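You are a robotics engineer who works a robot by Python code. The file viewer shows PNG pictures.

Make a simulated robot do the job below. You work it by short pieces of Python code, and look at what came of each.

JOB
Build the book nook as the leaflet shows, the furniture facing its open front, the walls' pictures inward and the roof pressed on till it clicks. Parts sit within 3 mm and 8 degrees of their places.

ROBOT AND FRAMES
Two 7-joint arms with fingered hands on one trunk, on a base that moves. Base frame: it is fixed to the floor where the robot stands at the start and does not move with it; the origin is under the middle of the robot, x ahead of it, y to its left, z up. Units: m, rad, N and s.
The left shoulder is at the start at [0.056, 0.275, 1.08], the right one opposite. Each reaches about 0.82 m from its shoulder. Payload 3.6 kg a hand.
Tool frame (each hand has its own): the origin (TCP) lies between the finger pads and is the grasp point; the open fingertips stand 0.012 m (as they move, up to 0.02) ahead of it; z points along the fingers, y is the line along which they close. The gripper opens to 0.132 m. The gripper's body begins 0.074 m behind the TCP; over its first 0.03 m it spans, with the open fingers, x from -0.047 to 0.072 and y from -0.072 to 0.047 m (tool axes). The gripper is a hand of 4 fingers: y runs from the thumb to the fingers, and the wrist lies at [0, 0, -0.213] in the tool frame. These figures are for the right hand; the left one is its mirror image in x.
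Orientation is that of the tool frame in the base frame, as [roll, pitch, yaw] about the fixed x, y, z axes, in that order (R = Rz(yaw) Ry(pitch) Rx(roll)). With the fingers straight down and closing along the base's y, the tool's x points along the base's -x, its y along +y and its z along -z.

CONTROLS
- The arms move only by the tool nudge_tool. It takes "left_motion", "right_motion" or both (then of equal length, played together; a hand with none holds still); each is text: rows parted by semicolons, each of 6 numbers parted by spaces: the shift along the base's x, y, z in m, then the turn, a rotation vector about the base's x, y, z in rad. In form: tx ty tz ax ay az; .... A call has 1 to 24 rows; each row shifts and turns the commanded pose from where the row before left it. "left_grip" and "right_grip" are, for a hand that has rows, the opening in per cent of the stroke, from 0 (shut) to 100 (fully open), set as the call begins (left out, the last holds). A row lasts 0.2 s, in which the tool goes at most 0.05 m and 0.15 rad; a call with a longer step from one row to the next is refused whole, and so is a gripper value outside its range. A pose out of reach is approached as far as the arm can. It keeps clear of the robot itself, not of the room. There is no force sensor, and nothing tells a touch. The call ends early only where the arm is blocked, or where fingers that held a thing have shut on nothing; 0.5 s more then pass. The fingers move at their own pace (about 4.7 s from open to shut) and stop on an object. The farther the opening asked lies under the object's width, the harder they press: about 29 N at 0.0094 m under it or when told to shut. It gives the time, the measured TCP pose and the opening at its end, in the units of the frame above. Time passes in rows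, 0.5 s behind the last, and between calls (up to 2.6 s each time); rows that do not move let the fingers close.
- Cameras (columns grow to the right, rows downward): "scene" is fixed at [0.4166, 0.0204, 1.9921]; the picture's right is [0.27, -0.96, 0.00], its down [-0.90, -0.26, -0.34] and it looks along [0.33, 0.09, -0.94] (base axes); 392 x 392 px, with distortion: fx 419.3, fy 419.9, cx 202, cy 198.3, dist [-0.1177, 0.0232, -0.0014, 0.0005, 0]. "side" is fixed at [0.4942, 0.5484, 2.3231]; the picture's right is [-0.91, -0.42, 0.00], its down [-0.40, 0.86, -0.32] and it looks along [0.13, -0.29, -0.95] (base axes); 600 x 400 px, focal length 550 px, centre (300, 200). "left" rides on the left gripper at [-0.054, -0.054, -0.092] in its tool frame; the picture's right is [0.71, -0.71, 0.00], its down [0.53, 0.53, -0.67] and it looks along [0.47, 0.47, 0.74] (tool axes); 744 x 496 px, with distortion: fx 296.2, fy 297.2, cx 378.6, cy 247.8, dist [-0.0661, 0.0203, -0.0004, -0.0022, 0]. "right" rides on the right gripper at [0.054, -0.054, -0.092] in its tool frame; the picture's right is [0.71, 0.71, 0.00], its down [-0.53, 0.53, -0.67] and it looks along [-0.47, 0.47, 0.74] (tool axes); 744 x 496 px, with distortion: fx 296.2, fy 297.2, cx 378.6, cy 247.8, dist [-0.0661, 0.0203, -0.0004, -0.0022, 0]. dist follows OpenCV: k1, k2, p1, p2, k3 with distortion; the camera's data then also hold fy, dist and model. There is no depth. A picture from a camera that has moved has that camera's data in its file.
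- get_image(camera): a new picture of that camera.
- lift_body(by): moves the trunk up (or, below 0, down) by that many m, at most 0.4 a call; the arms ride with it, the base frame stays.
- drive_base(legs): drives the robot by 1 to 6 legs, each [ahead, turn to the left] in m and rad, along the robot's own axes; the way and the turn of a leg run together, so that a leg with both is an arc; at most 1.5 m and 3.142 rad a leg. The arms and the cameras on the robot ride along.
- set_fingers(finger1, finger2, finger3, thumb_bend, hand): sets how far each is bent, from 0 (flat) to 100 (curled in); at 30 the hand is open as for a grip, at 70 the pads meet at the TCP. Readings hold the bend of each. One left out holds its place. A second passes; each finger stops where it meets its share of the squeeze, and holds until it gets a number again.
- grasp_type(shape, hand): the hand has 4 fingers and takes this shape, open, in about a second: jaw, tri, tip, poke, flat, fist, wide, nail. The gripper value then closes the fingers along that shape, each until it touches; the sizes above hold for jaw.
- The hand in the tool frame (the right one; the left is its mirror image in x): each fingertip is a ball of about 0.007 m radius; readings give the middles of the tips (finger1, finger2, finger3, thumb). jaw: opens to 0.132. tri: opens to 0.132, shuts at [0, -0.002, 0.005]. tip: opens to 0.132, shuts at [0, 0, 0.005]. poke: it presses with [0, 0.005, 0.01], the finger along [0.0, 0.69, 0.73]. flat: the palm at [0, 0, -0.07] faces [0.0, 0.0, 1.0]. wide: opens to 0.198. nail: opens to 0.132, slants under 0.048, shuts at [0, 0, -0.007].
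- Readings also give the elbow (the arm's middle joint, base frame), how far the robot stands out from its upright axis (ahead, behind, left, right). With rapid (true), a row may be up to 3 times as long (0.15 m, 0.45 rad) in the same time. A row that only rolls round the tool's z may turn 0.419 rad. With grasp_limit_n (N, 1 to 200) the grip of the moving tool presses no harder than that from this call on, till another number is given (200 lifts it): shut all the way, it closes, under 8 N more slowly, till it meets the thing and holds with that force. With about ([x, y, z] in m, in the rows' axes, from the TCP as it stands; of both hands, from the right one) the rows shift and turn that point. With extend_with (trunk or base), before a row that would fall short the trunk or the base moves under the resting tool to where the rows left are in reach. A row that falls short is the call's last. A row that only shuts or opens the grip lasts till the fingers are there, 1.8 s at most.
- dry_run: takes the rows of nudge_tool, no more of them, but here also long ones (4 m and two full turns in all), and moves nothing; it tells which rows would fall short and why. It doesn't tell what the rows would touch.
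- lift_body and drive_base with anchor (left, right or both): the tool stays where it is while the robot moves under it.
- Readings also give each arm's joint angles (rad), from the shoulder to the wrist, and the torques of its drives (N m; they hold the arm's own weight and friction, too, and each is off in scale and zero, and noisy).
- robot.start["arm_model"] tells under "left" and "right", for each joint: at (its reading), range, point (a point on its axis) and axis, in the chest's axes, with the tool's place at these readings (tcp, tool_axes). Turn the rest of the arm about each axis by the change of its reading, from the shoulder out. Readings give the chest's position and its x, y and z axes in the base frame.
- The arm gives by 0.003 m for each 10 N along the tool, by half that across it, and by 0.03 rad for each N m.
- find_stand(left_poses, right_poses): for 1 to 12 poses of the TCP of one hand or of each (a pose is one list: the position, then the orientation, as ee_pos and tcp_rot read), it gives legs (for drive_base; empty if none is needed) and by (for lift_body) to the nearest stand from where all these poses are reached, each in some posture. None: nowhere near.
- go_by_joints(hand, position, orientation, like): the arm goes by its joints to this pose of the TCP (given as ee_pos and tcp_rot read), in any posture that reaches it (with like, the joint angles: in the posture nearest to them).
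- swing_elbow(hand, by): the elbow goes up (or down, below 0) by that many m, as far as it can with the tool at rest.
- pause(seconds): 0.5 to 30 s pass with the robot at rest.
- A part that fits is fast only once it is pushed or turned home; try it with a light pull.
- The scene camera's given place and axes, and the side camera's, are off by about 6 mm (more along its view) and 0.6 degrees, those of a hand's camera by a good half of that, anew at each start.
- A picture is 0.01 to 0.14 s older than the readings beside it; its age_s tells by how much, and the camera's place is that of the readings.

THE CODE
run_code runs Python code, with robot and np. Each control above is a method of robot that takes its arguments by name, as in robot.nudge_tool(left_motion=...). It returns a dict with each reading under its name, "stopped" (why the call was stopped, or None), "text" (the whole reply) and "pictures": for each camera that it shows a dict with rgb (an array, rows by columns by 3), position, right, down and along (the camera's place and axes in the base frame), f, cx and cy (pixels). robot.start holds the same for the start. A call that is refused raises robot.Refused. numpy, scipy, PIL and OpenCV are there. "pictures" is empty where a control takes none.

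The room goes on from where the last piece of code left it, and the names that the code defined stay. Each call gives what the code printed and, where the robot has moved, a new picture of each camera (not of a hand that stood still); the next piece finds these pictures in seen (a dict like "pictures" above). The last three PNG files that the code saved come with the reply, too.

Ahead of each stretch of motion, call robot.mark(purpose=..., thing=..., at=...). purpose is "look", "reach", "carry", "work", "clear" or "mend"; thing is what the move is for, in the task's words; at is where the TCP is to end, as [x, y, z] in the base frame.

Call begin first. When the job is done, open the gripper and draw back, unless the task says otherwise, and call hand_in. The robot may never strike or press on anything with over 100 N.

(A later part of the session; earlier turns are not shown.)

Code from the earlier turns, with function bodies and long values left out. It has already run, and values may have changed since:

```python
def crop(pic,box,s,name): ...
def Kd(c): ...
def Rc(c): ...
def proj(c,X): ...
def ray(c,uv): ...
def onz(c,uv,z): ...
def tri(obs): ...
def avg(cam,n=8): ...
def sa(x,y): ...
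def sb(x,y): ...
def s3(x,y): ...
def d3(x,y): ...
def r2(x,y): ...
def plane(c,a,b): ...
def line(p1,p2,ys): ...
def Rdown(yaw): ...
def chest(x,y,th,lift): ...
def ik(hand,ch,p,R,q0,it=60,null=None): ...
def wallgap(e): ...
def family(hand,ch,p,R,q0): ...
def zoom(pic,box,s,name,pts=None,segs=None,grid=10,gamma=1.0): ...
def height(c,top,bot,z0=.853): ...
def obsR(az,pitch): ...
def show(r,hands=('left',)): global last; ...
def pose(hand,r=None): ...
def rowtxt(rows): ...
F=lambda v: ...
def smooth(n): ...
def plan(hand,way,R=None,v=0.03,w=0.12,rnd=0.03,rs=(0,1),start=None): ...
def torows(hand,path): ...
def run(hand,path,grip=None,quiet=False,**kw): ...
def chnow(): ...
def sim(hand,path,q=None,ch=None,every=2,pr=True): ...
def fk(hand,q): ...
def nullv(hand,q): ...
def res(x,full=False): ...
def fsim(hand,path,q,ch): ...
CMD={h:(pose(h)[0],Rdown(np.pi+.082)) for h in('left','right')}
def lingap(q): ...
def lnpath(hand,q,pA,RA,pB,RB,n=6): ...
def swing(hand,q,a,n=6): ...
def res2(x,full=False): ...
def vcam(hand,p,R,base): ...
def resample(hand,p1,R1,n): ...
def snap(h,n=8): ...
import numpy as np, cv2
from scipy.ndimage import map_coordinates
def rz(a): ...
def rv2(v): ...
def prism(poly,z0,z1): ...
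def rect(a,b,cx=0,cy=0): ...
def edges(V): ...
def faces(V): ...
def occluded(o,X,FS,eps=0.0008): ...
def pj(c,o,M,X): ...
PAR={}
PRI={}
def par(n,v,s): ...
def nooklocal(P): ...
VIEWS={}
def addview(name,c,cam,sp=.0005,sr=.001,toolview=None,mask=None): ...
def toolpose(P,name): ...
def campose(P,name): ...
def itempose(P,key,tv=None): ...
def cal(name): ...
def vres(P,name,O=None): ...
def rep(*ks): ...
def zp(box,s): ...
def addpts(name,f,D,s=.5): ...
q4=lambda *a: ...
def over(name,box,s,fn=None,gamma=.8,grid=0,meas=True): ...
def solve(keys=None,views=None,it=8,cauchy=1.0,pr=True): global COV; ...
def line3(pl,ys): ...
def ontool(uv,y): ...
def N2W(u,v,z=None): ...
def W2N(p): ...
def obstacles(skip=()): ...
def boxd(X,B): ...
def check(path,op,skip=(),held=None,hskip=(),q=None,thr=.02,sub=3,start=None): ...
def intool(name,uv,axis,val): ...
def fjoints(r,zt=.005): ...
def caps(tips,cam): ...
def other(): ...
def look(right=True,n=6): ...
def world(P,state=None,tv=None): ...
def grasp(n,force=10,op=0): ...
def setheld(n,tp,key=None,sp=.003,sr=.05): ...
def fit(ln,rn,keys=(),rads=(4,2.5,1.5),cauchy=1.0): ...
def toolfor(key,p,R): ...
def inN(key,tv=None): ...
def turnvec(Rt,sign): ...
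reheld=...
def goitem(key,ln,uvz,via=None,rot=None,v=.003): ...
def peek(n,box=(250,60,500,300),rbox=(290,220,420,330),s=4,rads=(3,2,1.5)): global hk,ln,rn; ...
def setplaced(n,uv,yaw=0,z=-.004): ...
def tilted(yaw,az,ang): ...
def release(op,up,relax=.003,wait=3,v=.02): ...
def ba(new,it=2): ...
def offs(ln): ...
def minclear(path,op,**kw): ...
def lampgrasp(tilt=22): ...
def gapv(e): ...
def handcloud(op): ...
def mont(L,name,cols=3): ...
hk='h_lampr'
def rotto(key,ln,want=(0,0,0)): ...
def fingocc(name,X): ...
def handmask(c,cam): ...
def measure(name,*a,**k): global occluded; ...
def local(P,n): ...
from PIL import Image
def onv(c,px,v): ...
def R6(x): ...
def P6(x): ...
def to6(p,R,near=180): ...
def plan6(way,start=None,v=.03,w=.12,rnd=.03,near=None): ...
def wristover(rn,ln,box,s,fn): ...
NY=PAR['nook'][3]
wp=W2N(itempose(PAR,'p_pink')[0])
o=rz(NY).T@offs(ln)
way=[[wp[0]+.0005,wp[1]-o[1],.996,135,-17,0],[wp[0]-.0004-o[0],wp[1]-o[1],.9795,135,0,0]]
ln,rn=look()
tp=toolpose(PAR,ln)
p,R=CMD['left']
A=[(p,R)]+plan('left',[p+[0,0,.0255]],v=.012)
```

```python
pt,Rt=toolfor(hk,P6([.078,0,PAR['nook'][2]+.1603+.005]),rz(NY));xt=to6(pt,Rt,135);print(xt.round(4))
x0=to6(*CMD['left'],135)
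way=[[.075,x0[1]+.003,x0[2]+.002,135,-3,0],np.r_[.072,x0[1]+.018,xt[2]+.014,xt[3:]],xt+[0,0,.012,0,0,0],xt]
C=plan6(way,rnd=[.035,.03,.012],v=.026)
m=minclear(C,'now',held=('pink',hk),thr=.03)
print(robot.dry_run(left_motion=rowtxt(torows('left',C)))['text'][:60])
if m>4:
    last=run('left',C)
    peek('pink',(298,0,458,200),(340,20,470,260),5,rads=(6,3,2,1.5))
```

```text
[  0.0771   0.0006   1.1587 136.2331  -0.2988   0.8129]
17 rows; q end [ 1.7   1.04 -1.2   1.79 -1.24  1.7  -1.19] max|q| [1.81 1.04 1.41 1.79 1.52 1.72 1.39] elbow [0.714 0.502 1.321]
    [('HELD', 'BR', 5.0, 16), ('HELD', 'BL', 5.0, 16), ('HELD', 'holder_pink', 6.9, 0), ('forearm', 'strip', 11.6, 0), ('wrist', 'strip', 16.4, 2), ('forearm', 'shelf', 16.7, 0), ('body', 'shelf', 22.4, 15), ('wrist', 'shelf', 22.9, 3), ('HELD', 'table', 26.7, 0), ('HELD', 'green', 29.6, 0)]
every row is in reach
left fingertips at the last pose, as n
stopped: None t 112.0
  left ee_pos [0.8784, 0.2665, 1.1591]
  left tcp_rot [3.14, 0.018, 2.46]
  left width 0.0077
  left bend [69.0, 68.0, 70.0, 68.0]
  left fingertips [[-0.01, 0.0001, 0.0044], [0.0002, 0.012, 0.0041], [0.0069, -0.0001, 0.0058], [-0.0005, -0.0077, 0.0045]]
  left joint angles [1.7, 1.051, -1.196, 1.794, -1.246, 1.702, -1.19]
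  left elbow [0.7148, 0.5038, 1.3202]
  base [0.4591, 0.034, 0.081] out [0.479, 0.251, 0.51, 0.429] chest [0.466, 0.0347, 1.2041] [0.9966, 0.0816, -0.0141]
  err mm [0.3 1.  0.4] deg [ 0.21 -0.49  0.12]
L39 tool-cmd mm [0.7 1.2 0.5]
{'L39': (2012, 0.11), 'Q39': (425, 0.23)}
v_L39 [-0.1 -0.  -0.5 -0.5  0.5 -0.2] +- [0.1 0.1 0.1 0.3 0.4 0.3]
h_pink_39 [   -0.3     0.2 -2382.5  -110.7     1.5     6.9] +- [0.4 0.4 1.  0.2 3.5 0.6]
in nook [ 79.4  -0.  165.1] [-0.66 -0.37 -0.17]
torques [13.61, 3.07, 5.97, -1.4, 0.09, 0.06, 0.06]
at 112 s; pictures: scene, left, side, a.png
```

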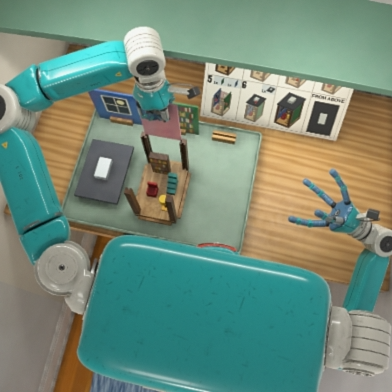

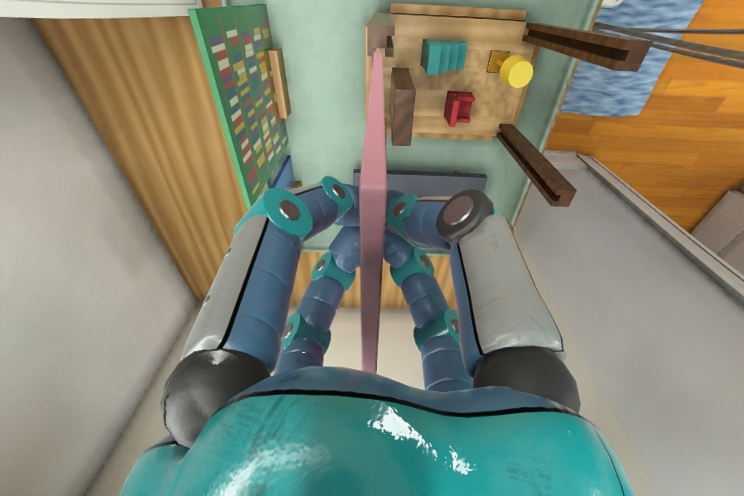

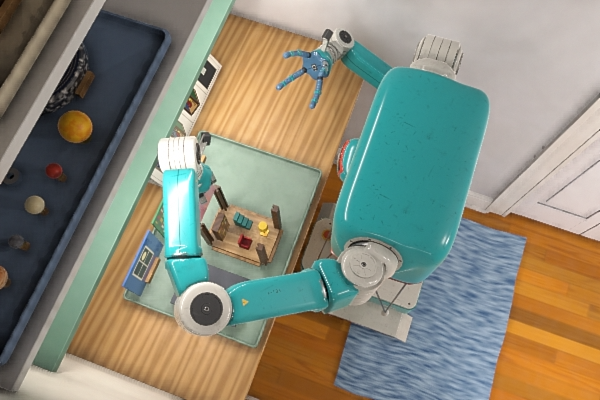

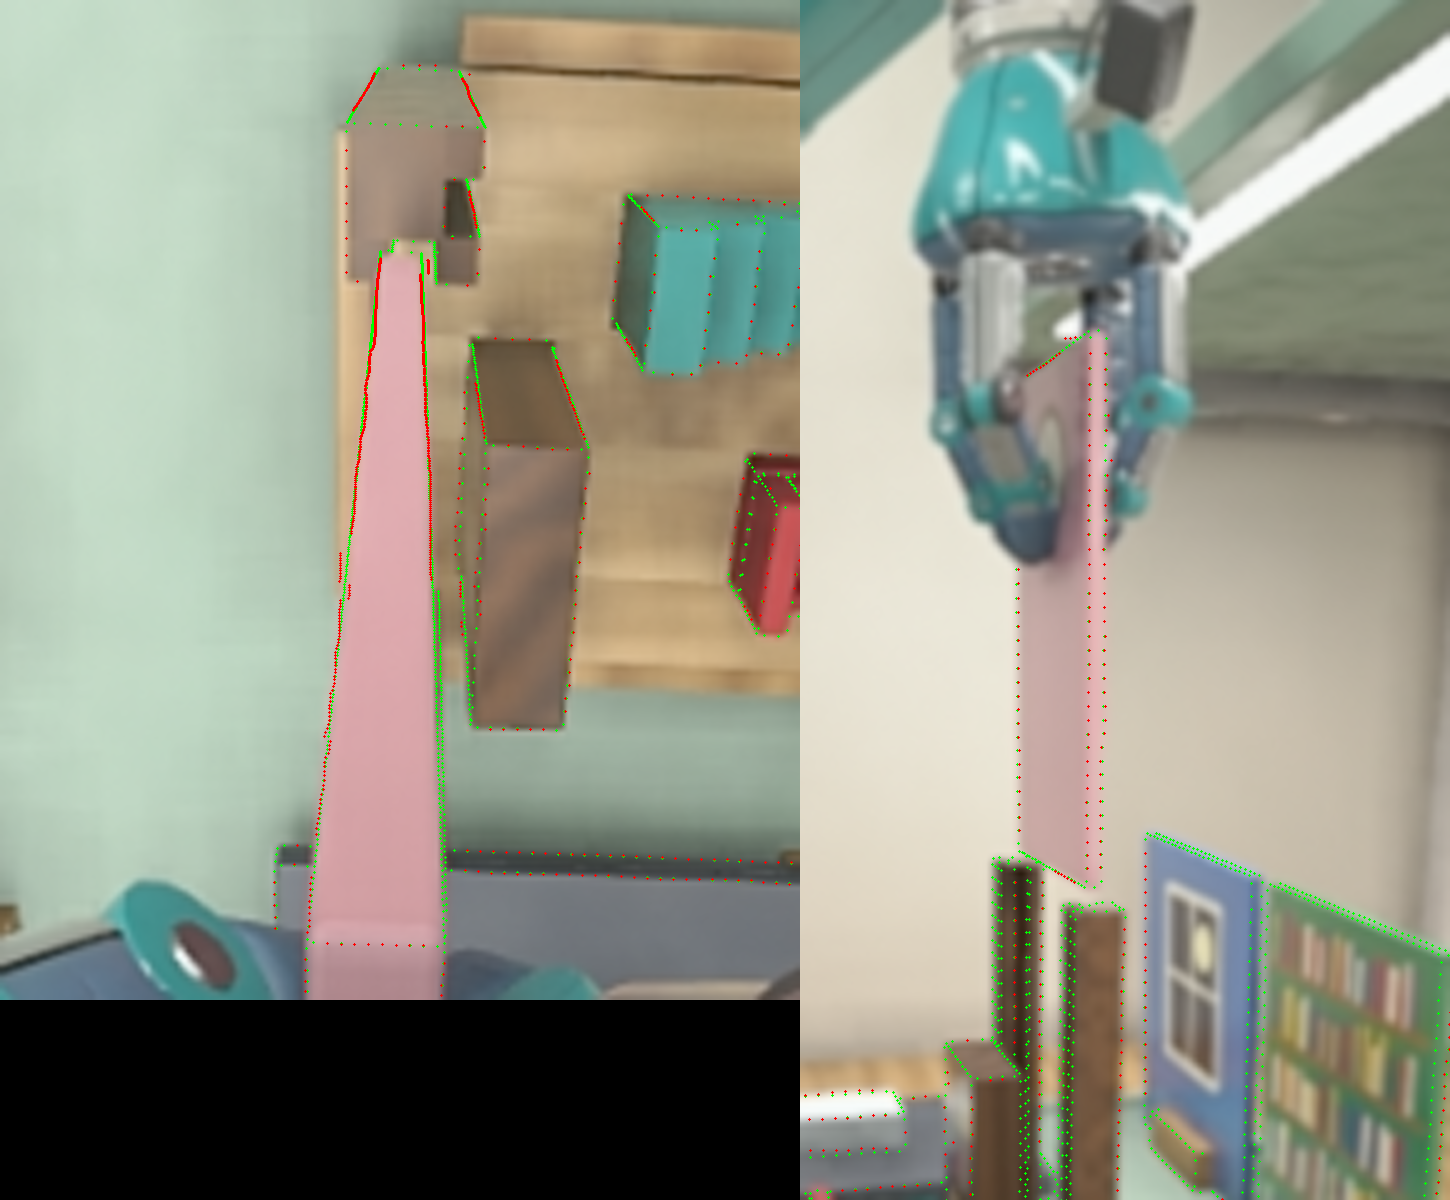

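```python
def corners(key,ln,n):
    p,R=itempose(PAR,key,ln);w=PAR['d_wall'][1 if n=='pink' else 2]/2
    return [(W2N(p+R@[0,s*w,0])*1e3).round(2).tolist() for s in(-1,1)]
print(corners(hk,ln,'pink'))
last=run('left',goitem(hk,ln,[.0779,0,.1616],rot=rotto(hk,ln),v=.003))
peek('pink',(338,10,418,110),(365,170,435,220),10,rads=(3,2,1.5));print(corners(hk,ln,'pink'))
```

```text
[[79.28, -46.87, 165.6], [79.55, 46.79, 164.51]]
stopped: None t 112.9
  left ee_pos [0.8777, 0.2649, 1.1553]
  left tcp_rot [-3.14, 0.004, 2.462]
  left width 0.0077
  left bend [69.0, 68.0, 70.0, 68.0]
  left fingertips [[-0.01, 0.0001, 0.0044], [0.0002, 0.012, 0.0041], [0.0069, -0.0001, 0.0058], [-0.0005, -0.0077, 0.0045]]
  left joint angles [1.696, 1.04, -1.201, 1.787, -1.246, 1.707, -1.187]
  left elbow [0.7196, 0.5046, 1.3196]
  base [0.4591, 0.034, 0.081] out [0.481, 0.251, 0.508, 0.429] chest [0.466, 0.0346, 1.2041] [0.9966, 0.0816, -0.0141]
  err mm [0.3 0.7 0.1] deg [-0.06 -0.18  0.07]
L40 tool-cmd mm [ 1.   1.4 -0.1]
{'L40': (1950, 0.13), 'Q40': (423, 0.23)}
v_L40 [-0.2 -0.1  0.2 -0.4 -0.4 -0.8] +- [0.1 0.1 0.1 0.3 0.4 0.3]
h_pink_40 [   -1.7     1.  -2385.5  -111.2   -10.2     4.2] +- [0.4 0.5 1.  0.2 3.8 0.7]
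in nook [ 78.1  -1.9 161.2] [-0.91  0.09 -0.27]
torques [12.98, 3.46, 6.35, -0.69, 0.09, -0.04, 0.01]
[[77.87, -48.68, 161.94], [78.31, 44.97, 160.45]]
at 113 s; pictures: scene, left, side, a.png
```

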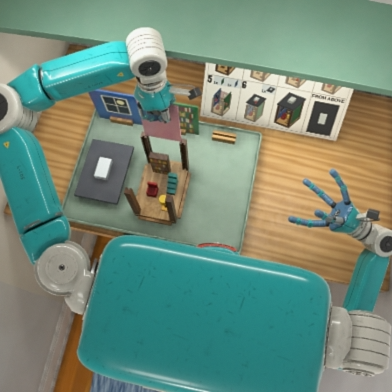

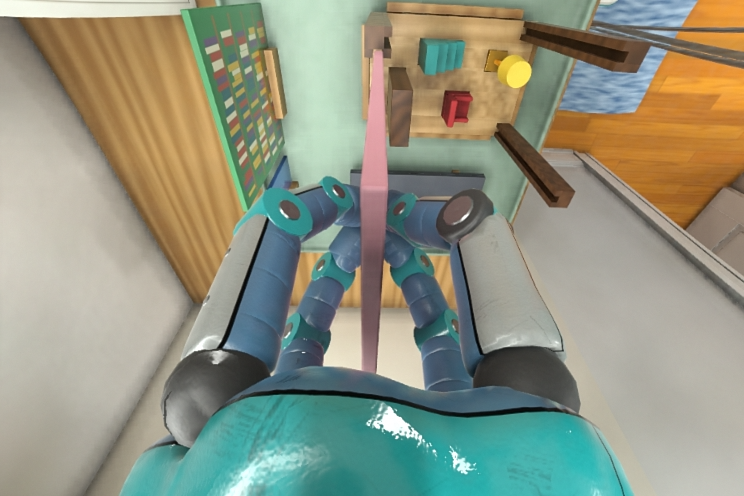

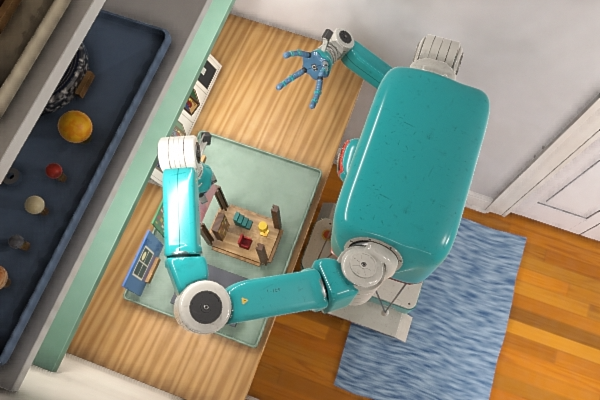

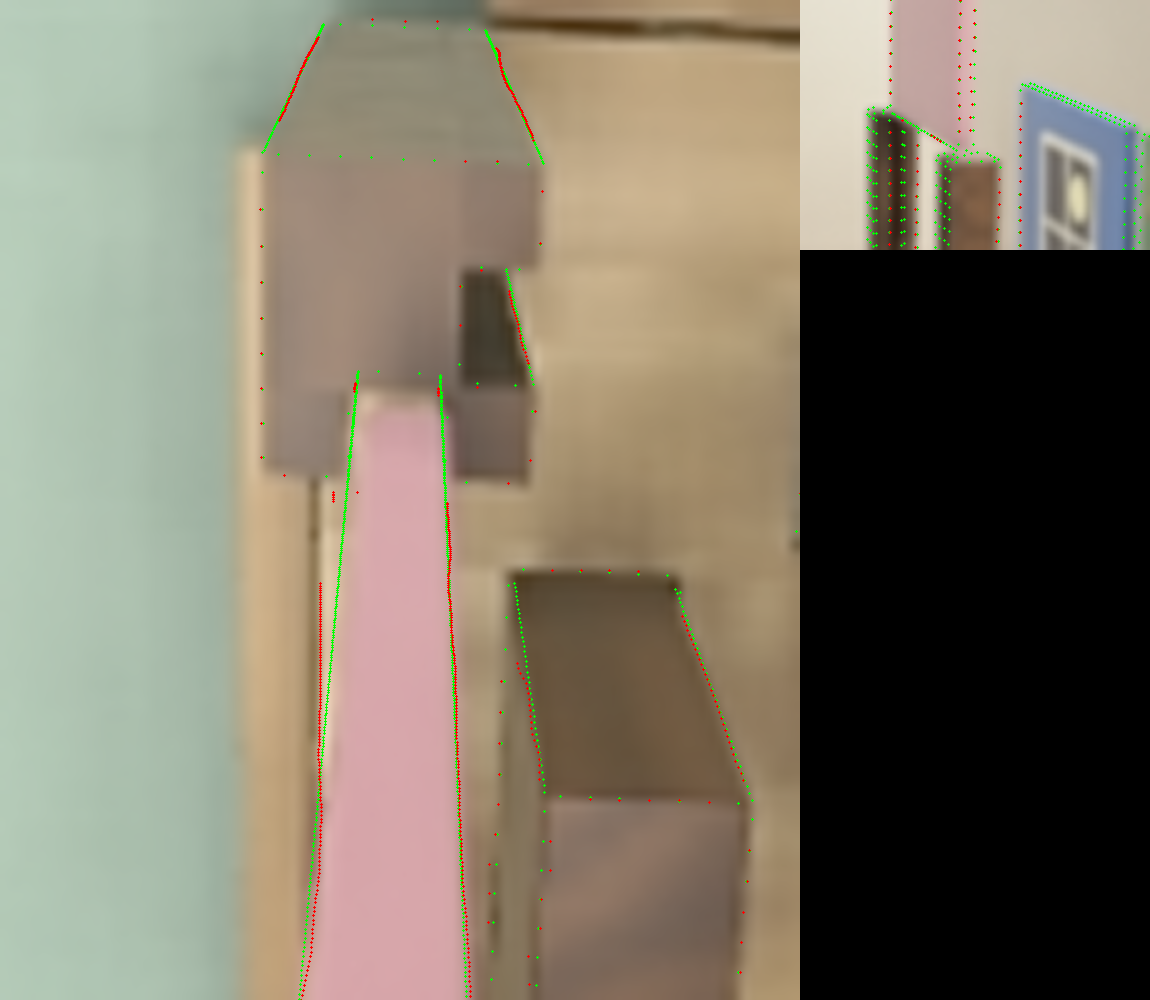

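```python
c=VIEWS[ln]['c'];im=np.clip(c['rgb'],0,255).astype(np.uint8)
a=Image.fromarray(im).crop((355,20,405,80)).resize((900,1080),Image.BICUBIC)
b=Image.fromarray(np.clip(VIEWS[rn]['c']['rgb'],0,255).astype(np.uint8)).crop((370,165,420,225)).resize((900,1080),Image.BICUBIC)
W=Image.new('RGB',(1800,1080));W.paste(a,(0,0));W.paste(b,(900,0));W.save('a.png')
```

```text
at 113 s; pictures: a.png
```

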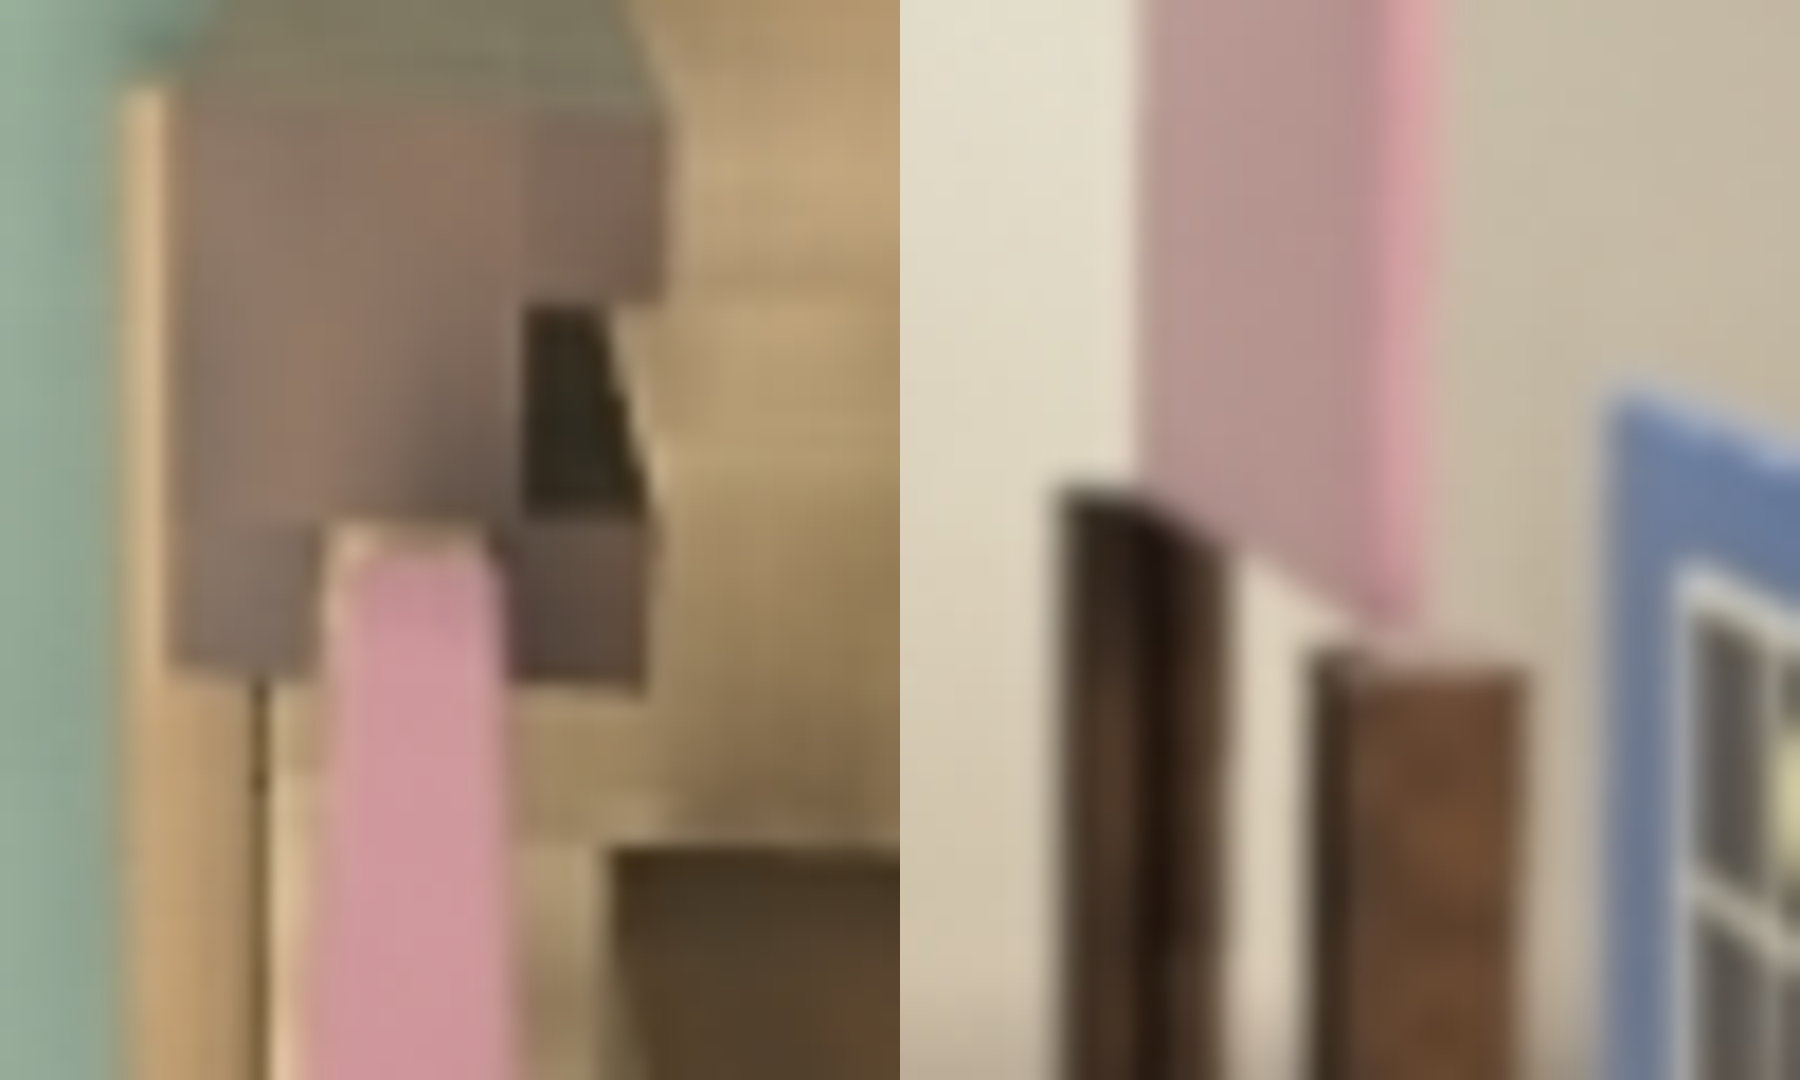

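```python
FEAT={'pink':np.array([.5,-1,.5])*3,'green':np.array([-.7,1,-.3])*2,'blue':np.array([-.7,-.3,1])*1.5}
def measW(name,n,rad):
    v=VIEWS[name];c=v['c'];sk=list(v['skip']);v['skip']=sk+[n];measure(name,min(rad,2));E0=v['E'];v['skip']=sk
    old=c.get('f32');rgb=(old if old is not None else c['rgb']).astype(np.float32);F_=(rgb@FEAT[n]).astype(np.float32)
    c['f32']=np.stack([F_,0*F_,0*F_],-1);measure(name,rad,thr=12,only=[n]);E1=v['E']
    if old is None: del c['f32']
    else: c['f32']=old
    # the short bottom and top edges at the camera's end
    o,M=campose(PAR,name);O={k:V for k,V in world(PAR,v['state'],v['toolview']).items() if k[0]!='_'};keys=E1['keys'];of=sum(len(O[k]) for k in keys[:keys.index(n)]);V=O[n]
    i,j=np.argsort(np.linalg.norm(V[:4]-o,axis=1))[:2];m=pj(c,o,M,((V[i]+V[j])/2)[None])[0];s=np.arange(-6,6.01,.1)
    pr=sum(map_coordinates(F_,[m[1]+s,m[0]+a+0*s],order=3) for a in(-1.5,-.5,.5,1.5))/4;g=np.gradient(pr);y=m[1]+s[g.argmax()]
    E2=dict(i=np.array([of+i]),j=np.array([of+j]),t=np.array([.5]),uv=np.array([[m[0],y]]),n=np.array([[0,1.]]),s=np.array([.3]),k=np.array([n]))
    v['E']=dict(keys=keys,**{k:np.concatenate([E0[k],E1[k]]+[E2[k]]*6) for k in E2})
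def fitW(ln,rn,hk,n,rads=(3,2,1.5)):
    for r_,cy in zip(rads,(10,3,1,1)):
        measW(ln,n,r_);measure(rn,min(r_,2));solve(keys=['v_'+ln,'v_'+rn,hk],views=[ln,rn],it=3,pr=r_==rads[-1],cauchy=cy)
    rep(hk);print('in nook',*inN(hk,ln),corners(hk,ln,n),'tool',to6(*toolpose(PAR,ln)).round(4))
fitW(ln,rn,hk,'pink')
mont([over(ln,(338,10,418,110),10),over(ln,(338,150,418,380),5)],'a.png',2)
fitW('L39','Q39','h_pink_39','pink')
```

```text
{'L40': (2014, 0.08), 'Q40': (410, 0.23)}
h_pink_40 [   -0.1    -0.1 -2387.   -110.8     6.8     7. ] +- [0.1 0.1 1.1 0.2 2.6 0.6]
in nook [ 77.8   0.1 161.6] [ 0.07  0.25 -0.35] [[77.46, -46.76, 161.55], [78.04, 46.91, 161.67]] tool [  0.0773   0.0007   1.1553 136.408   -0.1461   0.324 ]
{'L39': (1977, 0.08), 'Q39': (422, 0.24)}
h_pink_39 [   -0.     -0.3 -2384.5  -110.6    10.5     6.9] +- [0.1 0.1 1.2 0.2 3.  0.6]
in nook [ 79.5   0.5 165.2] [-0.15 -0.38 -0.27] [[79.26, -46.37, 165.34], [79.71, 47.3, 165.1]] tool [  0.0778   0.0018   1.1587 136.347   -0.7726   0.7551]
at 113 s; pictures: a.png
```

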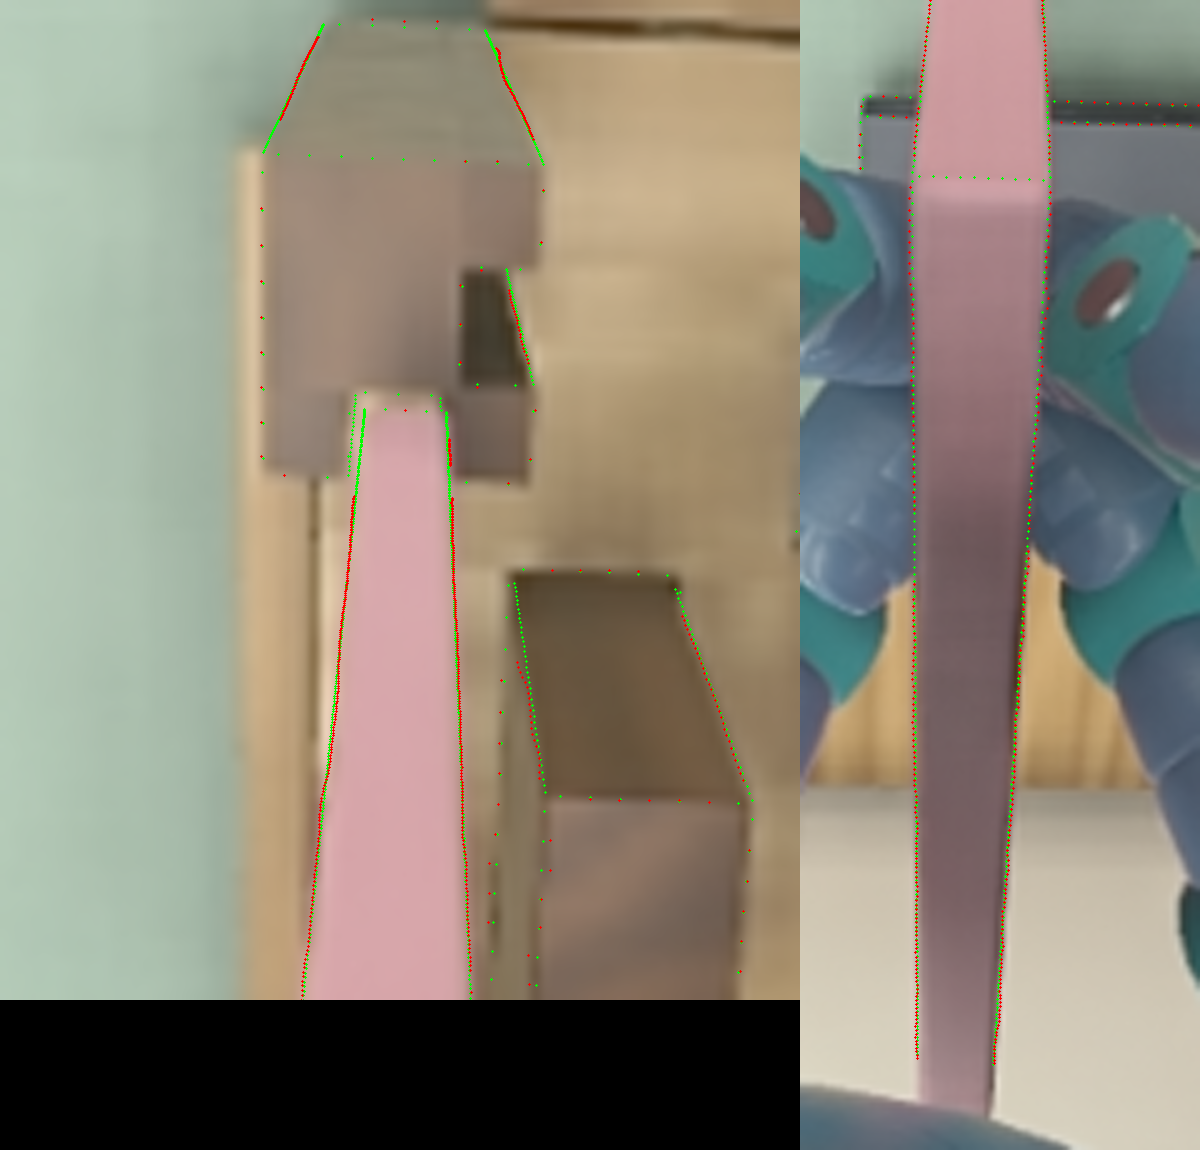

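```python
def peekW(n,box=(338,10,418,110),rbox=(355,130,445,330),s=10,rads=(3,2,1.5)):
    global hk,ln,rn
    hk=reheld(n);ln,rn=look();fitW(ln,rn,hk,n,rads);print('torques',last['left_joint torques'])
    mont([over(ln,box,s),over(rn,rbox,5)],'a.png',2)
last=run('left',goitem(hk,ln,[.0780,0,.1565],via=.1610,rot=rotto(hk,ln,(0.07,.25,.1)),v=.003))
peekW('pink')
```

```text
stopped: None t 114.0
  left ee_pos [0.8782, 0.2651, 1.1509]
  left tcp_rot [-3.139, 0.005, 2.469]
  left width 0.0077
  left bend [69.0, 68.0, 70.0, 68.0]
  left fingertips [[-0.01, 0.0001, 0.0044], [0.0002, 0.012, 0.0041], [0.0069, -0.0001, 0.0058], [-0.0005, -0.0077, 0.0045]]
  left joint angles [1.689, 1.038, -1.204, 1.796, -1.253, 1.698, -1.175]
  left elbow [0.7167, 0.502, 1.3198]
  base [0.4591, 0.034, 0.081] out [0.48, 0.251, 0.508, 0.429] chest [0.4661, 0.0347, 1.2041] [0.9966, 0.0816, -0.0141]
  err mm [0.5 1.  0.8] deg [-0.14 -0.19  0.01]
L41 tool-cmd mm [0.2 1.5 0.3]
{'L41': (1925, 0.08), 'Q41': (404, 0.25)}
h_pink_41 [    0.1    -0.6 -2389.4  -110.6    11.7     5.1] +- [0.1 0.1 1.1 0.3 2.8 0.6]
in nook [ 77.6  -0.1 156.9] [ 0.36  0.18 -0.01] [[77.62, -46.9, 156.6], [77.64, 46.77, 157.18]] tool [  0.077    0.       1.1505 136.8885  -0.1101   0.3149]
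torques [13.17, 3.6, 6.34, -1.02, 0.07, 0.03, 0.02]
at 114 s; pictures: scene, left, side, a.png
```

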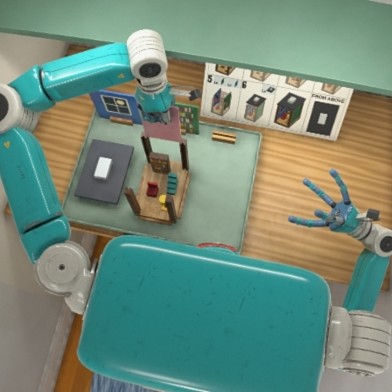

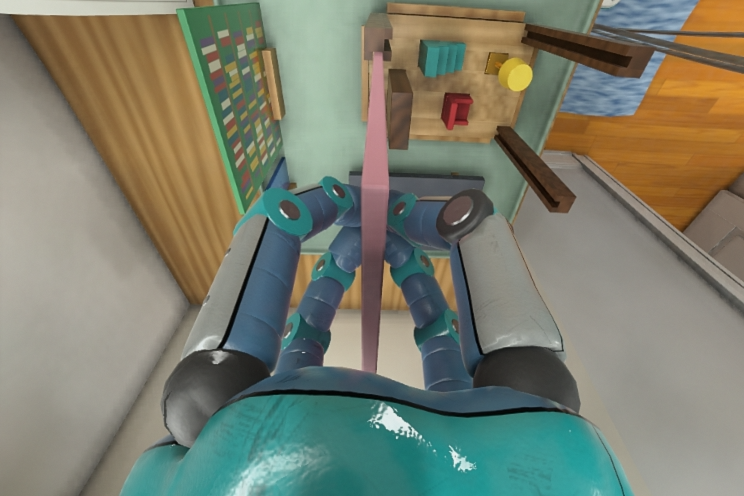

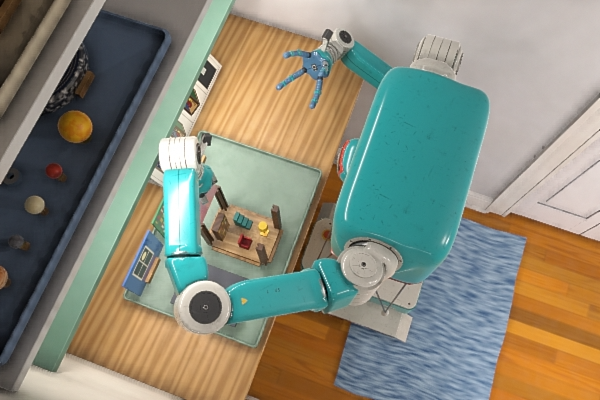

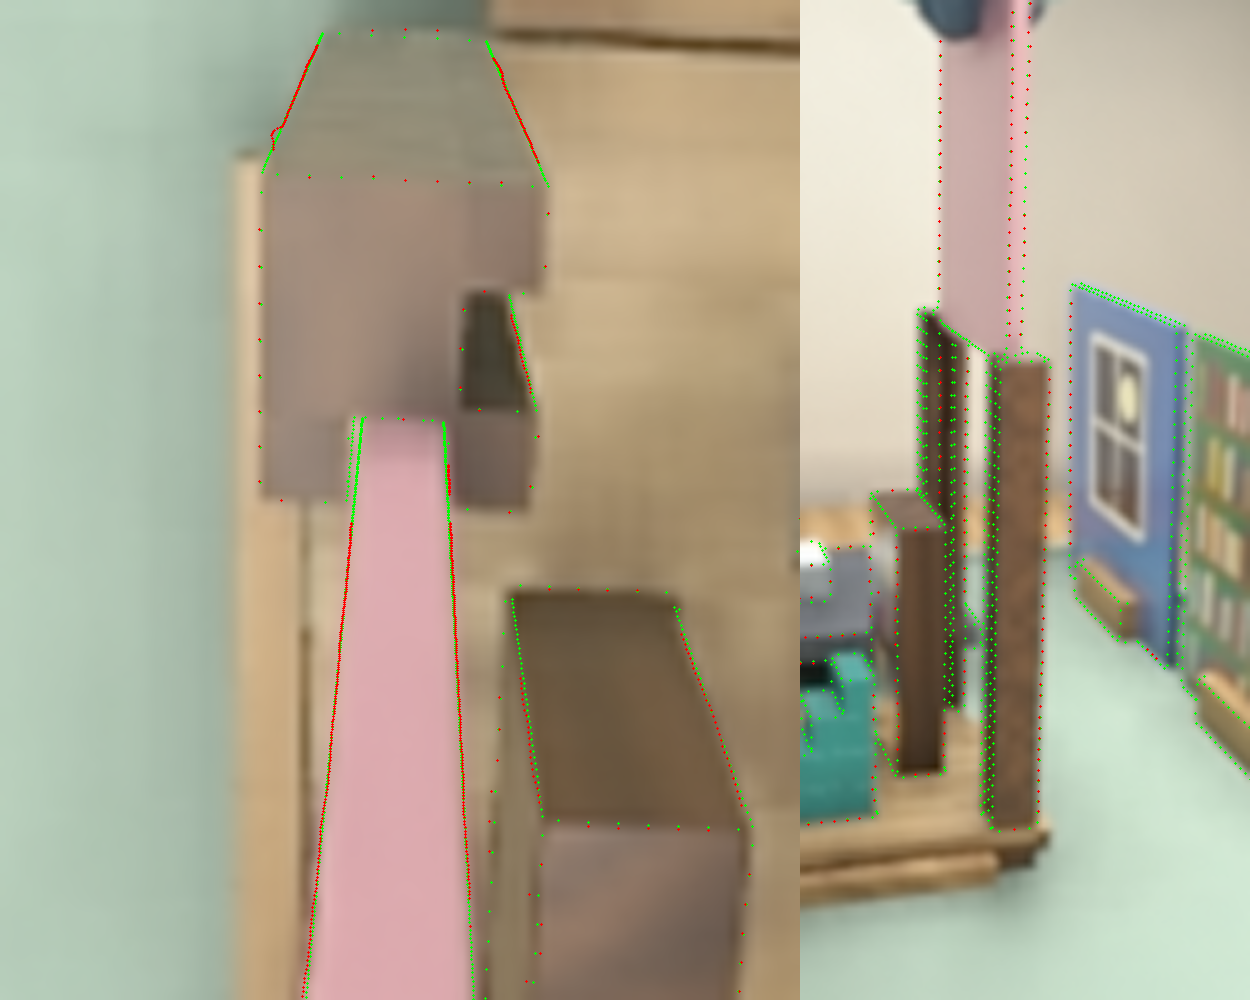

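```python
A=goitem(hk,ln,[.0779,0,.001],rot=rotto(hk,ln,(0.15,0,0)),v=.016)
check(A,'now',held=('pink',hk),thr=.025)
last=run('left',A)
hk=reheld('pink');ln,rn=look();fit(ln,rn,[hk]);print(inN(hk,ln),last['left_joint torques'])
mont([over(ln,(228,0,528,330),3),over(rn,(340,130,460,330),5)],'a.png',2)
```

```text
12 rows; q end [ 1.43  0.98 -1.35  1.9  -1.53  1.44 -1.12] max|q| [1.68 1.03 1.35 1.9  1.53 1.69 1.17] elbow [0.726 0.51  1.242]
    [('HELD', 'BR', -5.1, 11), ('HELD', 'BL', -3.5, 11), ('HELD', 'floor', 0.4, 11), ('finger', 'case', 5.0, 11), ('HELD', 'case', 9.8, 4), ('finger', 'BL', 13.5, 11), ('finger', 'BR', 15.5, 9), ('HELD', 'table', 16.1, 11), ('wrist', 'shelf', 19.7, 4), ('body', 'BL', 24.7, 11)]
stopped: None t 116.9
  left ee_pos [0.8777, 0.2651, 0.9945]
  left tcp_rot [-3.14, 0.005, 2.469]
  left width 0.0072
  left bend [69.0, 68.0, 70.0, 68.0]
  left fingertips [[-0.01, 0.0001, 0.0044], [0.0002, 0.012, 0.0041], [0.0069, -0.0001, 0.0058], [-0.0005, -0.0077, 0.0045]]
  left joint angles [1.436, 0.986, -1.351, 1.902, -1.532, 1.44, -1.121]
  left elbow [0.7261, 0.5116, 1.2438]
  base [0.4591, 0.034, 0.081] out [0.479, 0.251, 0.519, 0.429] chest [0.4661, 0.0348, 1.2047] [0.9966, 0.0816, -0.014]
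  err mm [0.2 0.5 0.3] deg [ 0.09 -0.03  0.  ]
L42 tool-cmd mm [-0.1  0.9  0.2]
{'L42': (2358, 0.09), 'Q42': (272, 0.24)}
v_L42 [ 0.2 -0.7  0.1 -0.3 -0.2  1.1] +- [0.  0.  0.  0.2 0.1 0.2]
h_pink_42 [    0.6    -0.1 -2391.5  -109.2    23.5     8.5] +- [ 2.1  2.2  1.4  0.6 22.9  4. ]
(array([76.5, -0.2,  2.3]), array([ 1.03,  0.34, -0.09])) [13.22, 4.05, 6.43, 0.51, 0.35, -0.13, 0.04]
at 117 s; pictures: scene, left, side, a.png
```

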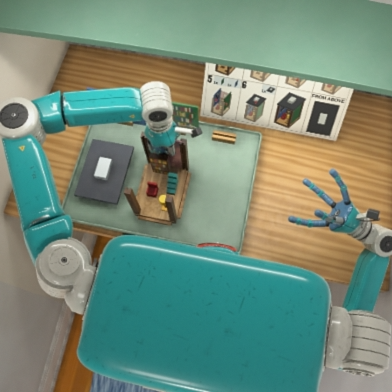

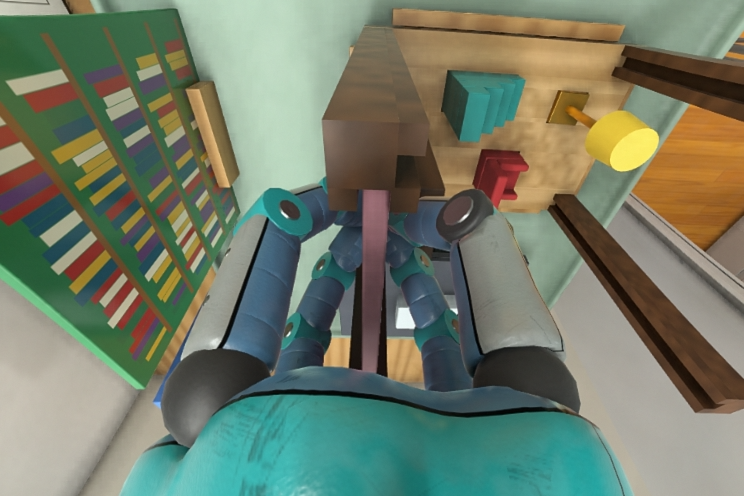

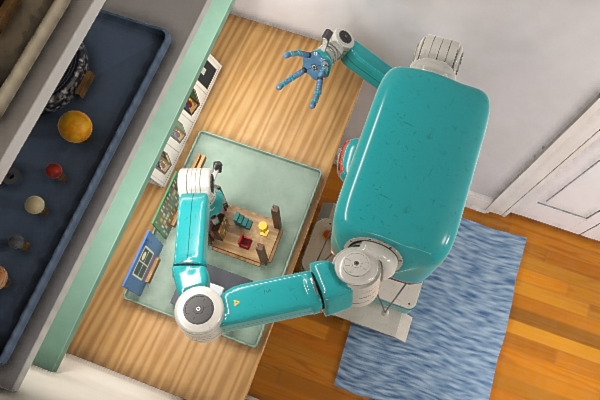

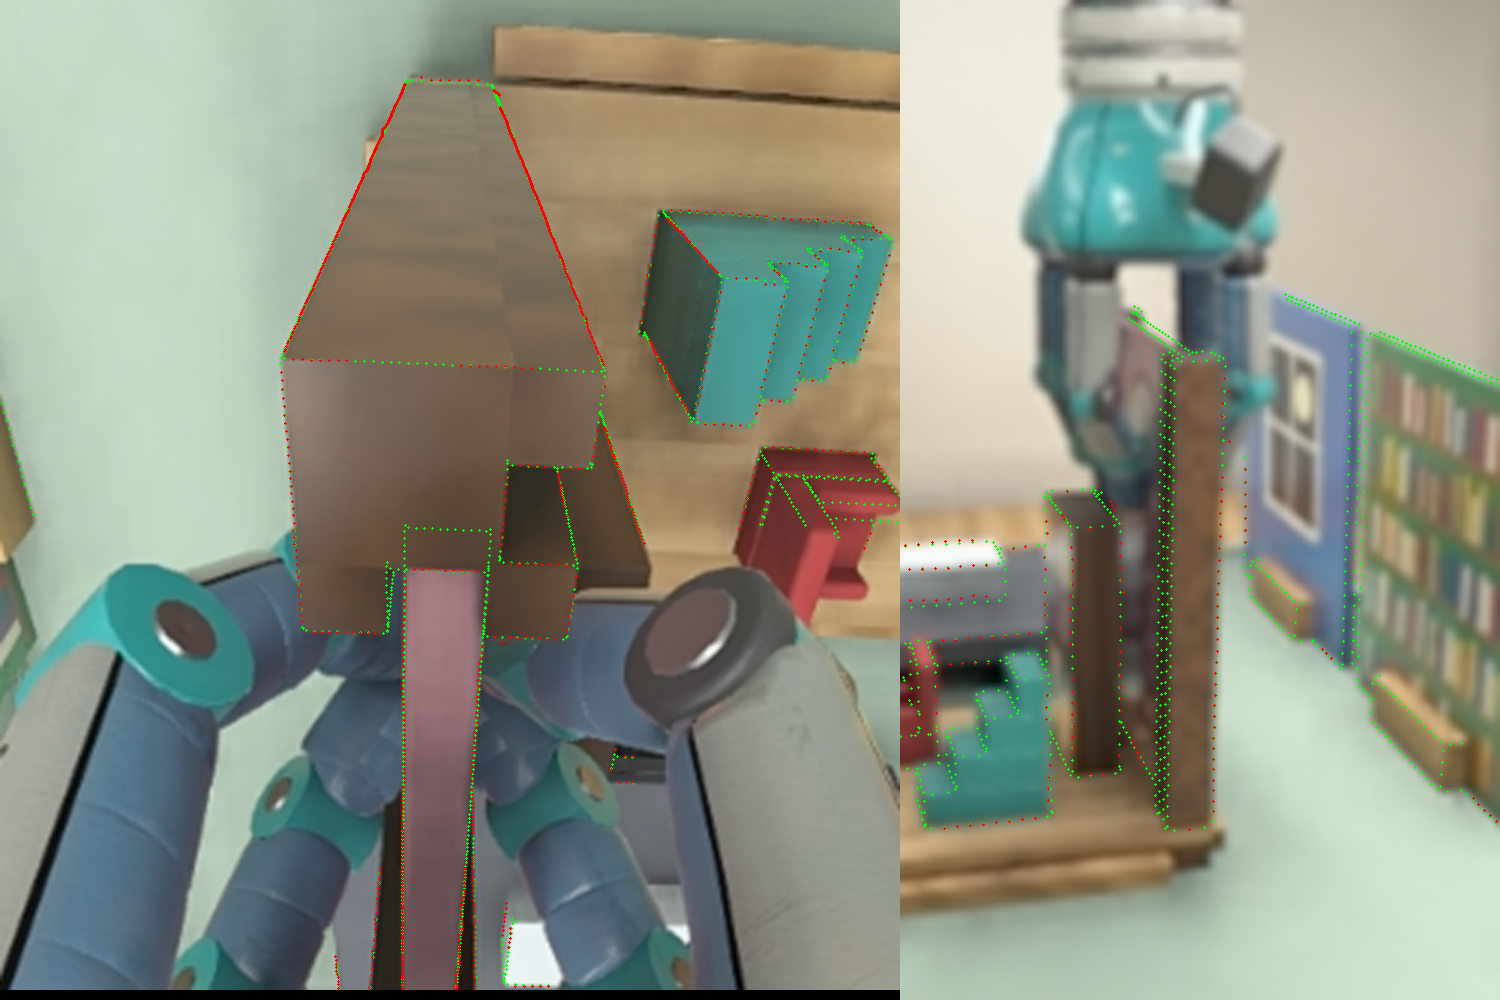

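```python
PAR[hk][:]=PAR['h_pink_41']
p,R=CMD['left'];robot.mark(purpose='work',thing='pink back wall',at=list(map(float,p+[0,0,-.002])))
last=run('left',plan('left',[p+[0.0004,0,-.004]],v=.004))
hk=reheld('pink');ln,rn=look();fit(ln,rn,[]);print(inN(hk,ln),last['left_joint torques'])
mont([over(ln,(228,0,528,330),3),over(rn,(340,130,460,330),5)],'a.png',2)
```

```text
stopped: None t 117.8
  left ee_pos [0.8792, 0.2645, 0.9942]
  left tcp_rot [-3.14, 0.006, 2.467]
  left width 0.0073
  left bend [69.0, 68.0, 70.0, 68.0]
  left fingertips [[-0.01, 0.0001, 0.0044], [-0.0002, 0.0113, 0.0045], [0.0069, -0.0001, 0.0058], [-0.0005, -0.0077, 0.0045]]
  left joint angles [1.435, 0.984, -1.351, 1.897, -1.534, 1.438, -1.126]
  left elbow [0.7261, 0.5116, 1.2438]
  base [0.4591, 0.034, 0.081] out [0.479, 0.251, 0.519, 0.429] chest [0.465, 0.034, 1.2055] [0.9966, 0.0816, -0.0133]
  err mm [ 1.3 -0.1  4. ] deg [ 0.06 -0.07 -0.11]
L43 tool-cmd mm [0.9 0.2 3.9]
{'L43': (2407, 0.1), 'Q43': (266, 0.25)}
v_L43 [-0.6 -0.   0.1  0.7 -0.2  2. ] +- [0.  0.  0.  0.2 0.1 0.1]
(array([78.1, -0.2,  0.7]), array([0.31, 0.05, 0.  ])) [10.35, 4.15, 4.21, -0.25, -0.19, -0.16, -0.02]
at 118 s; pictures: scene, side, a.png
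```

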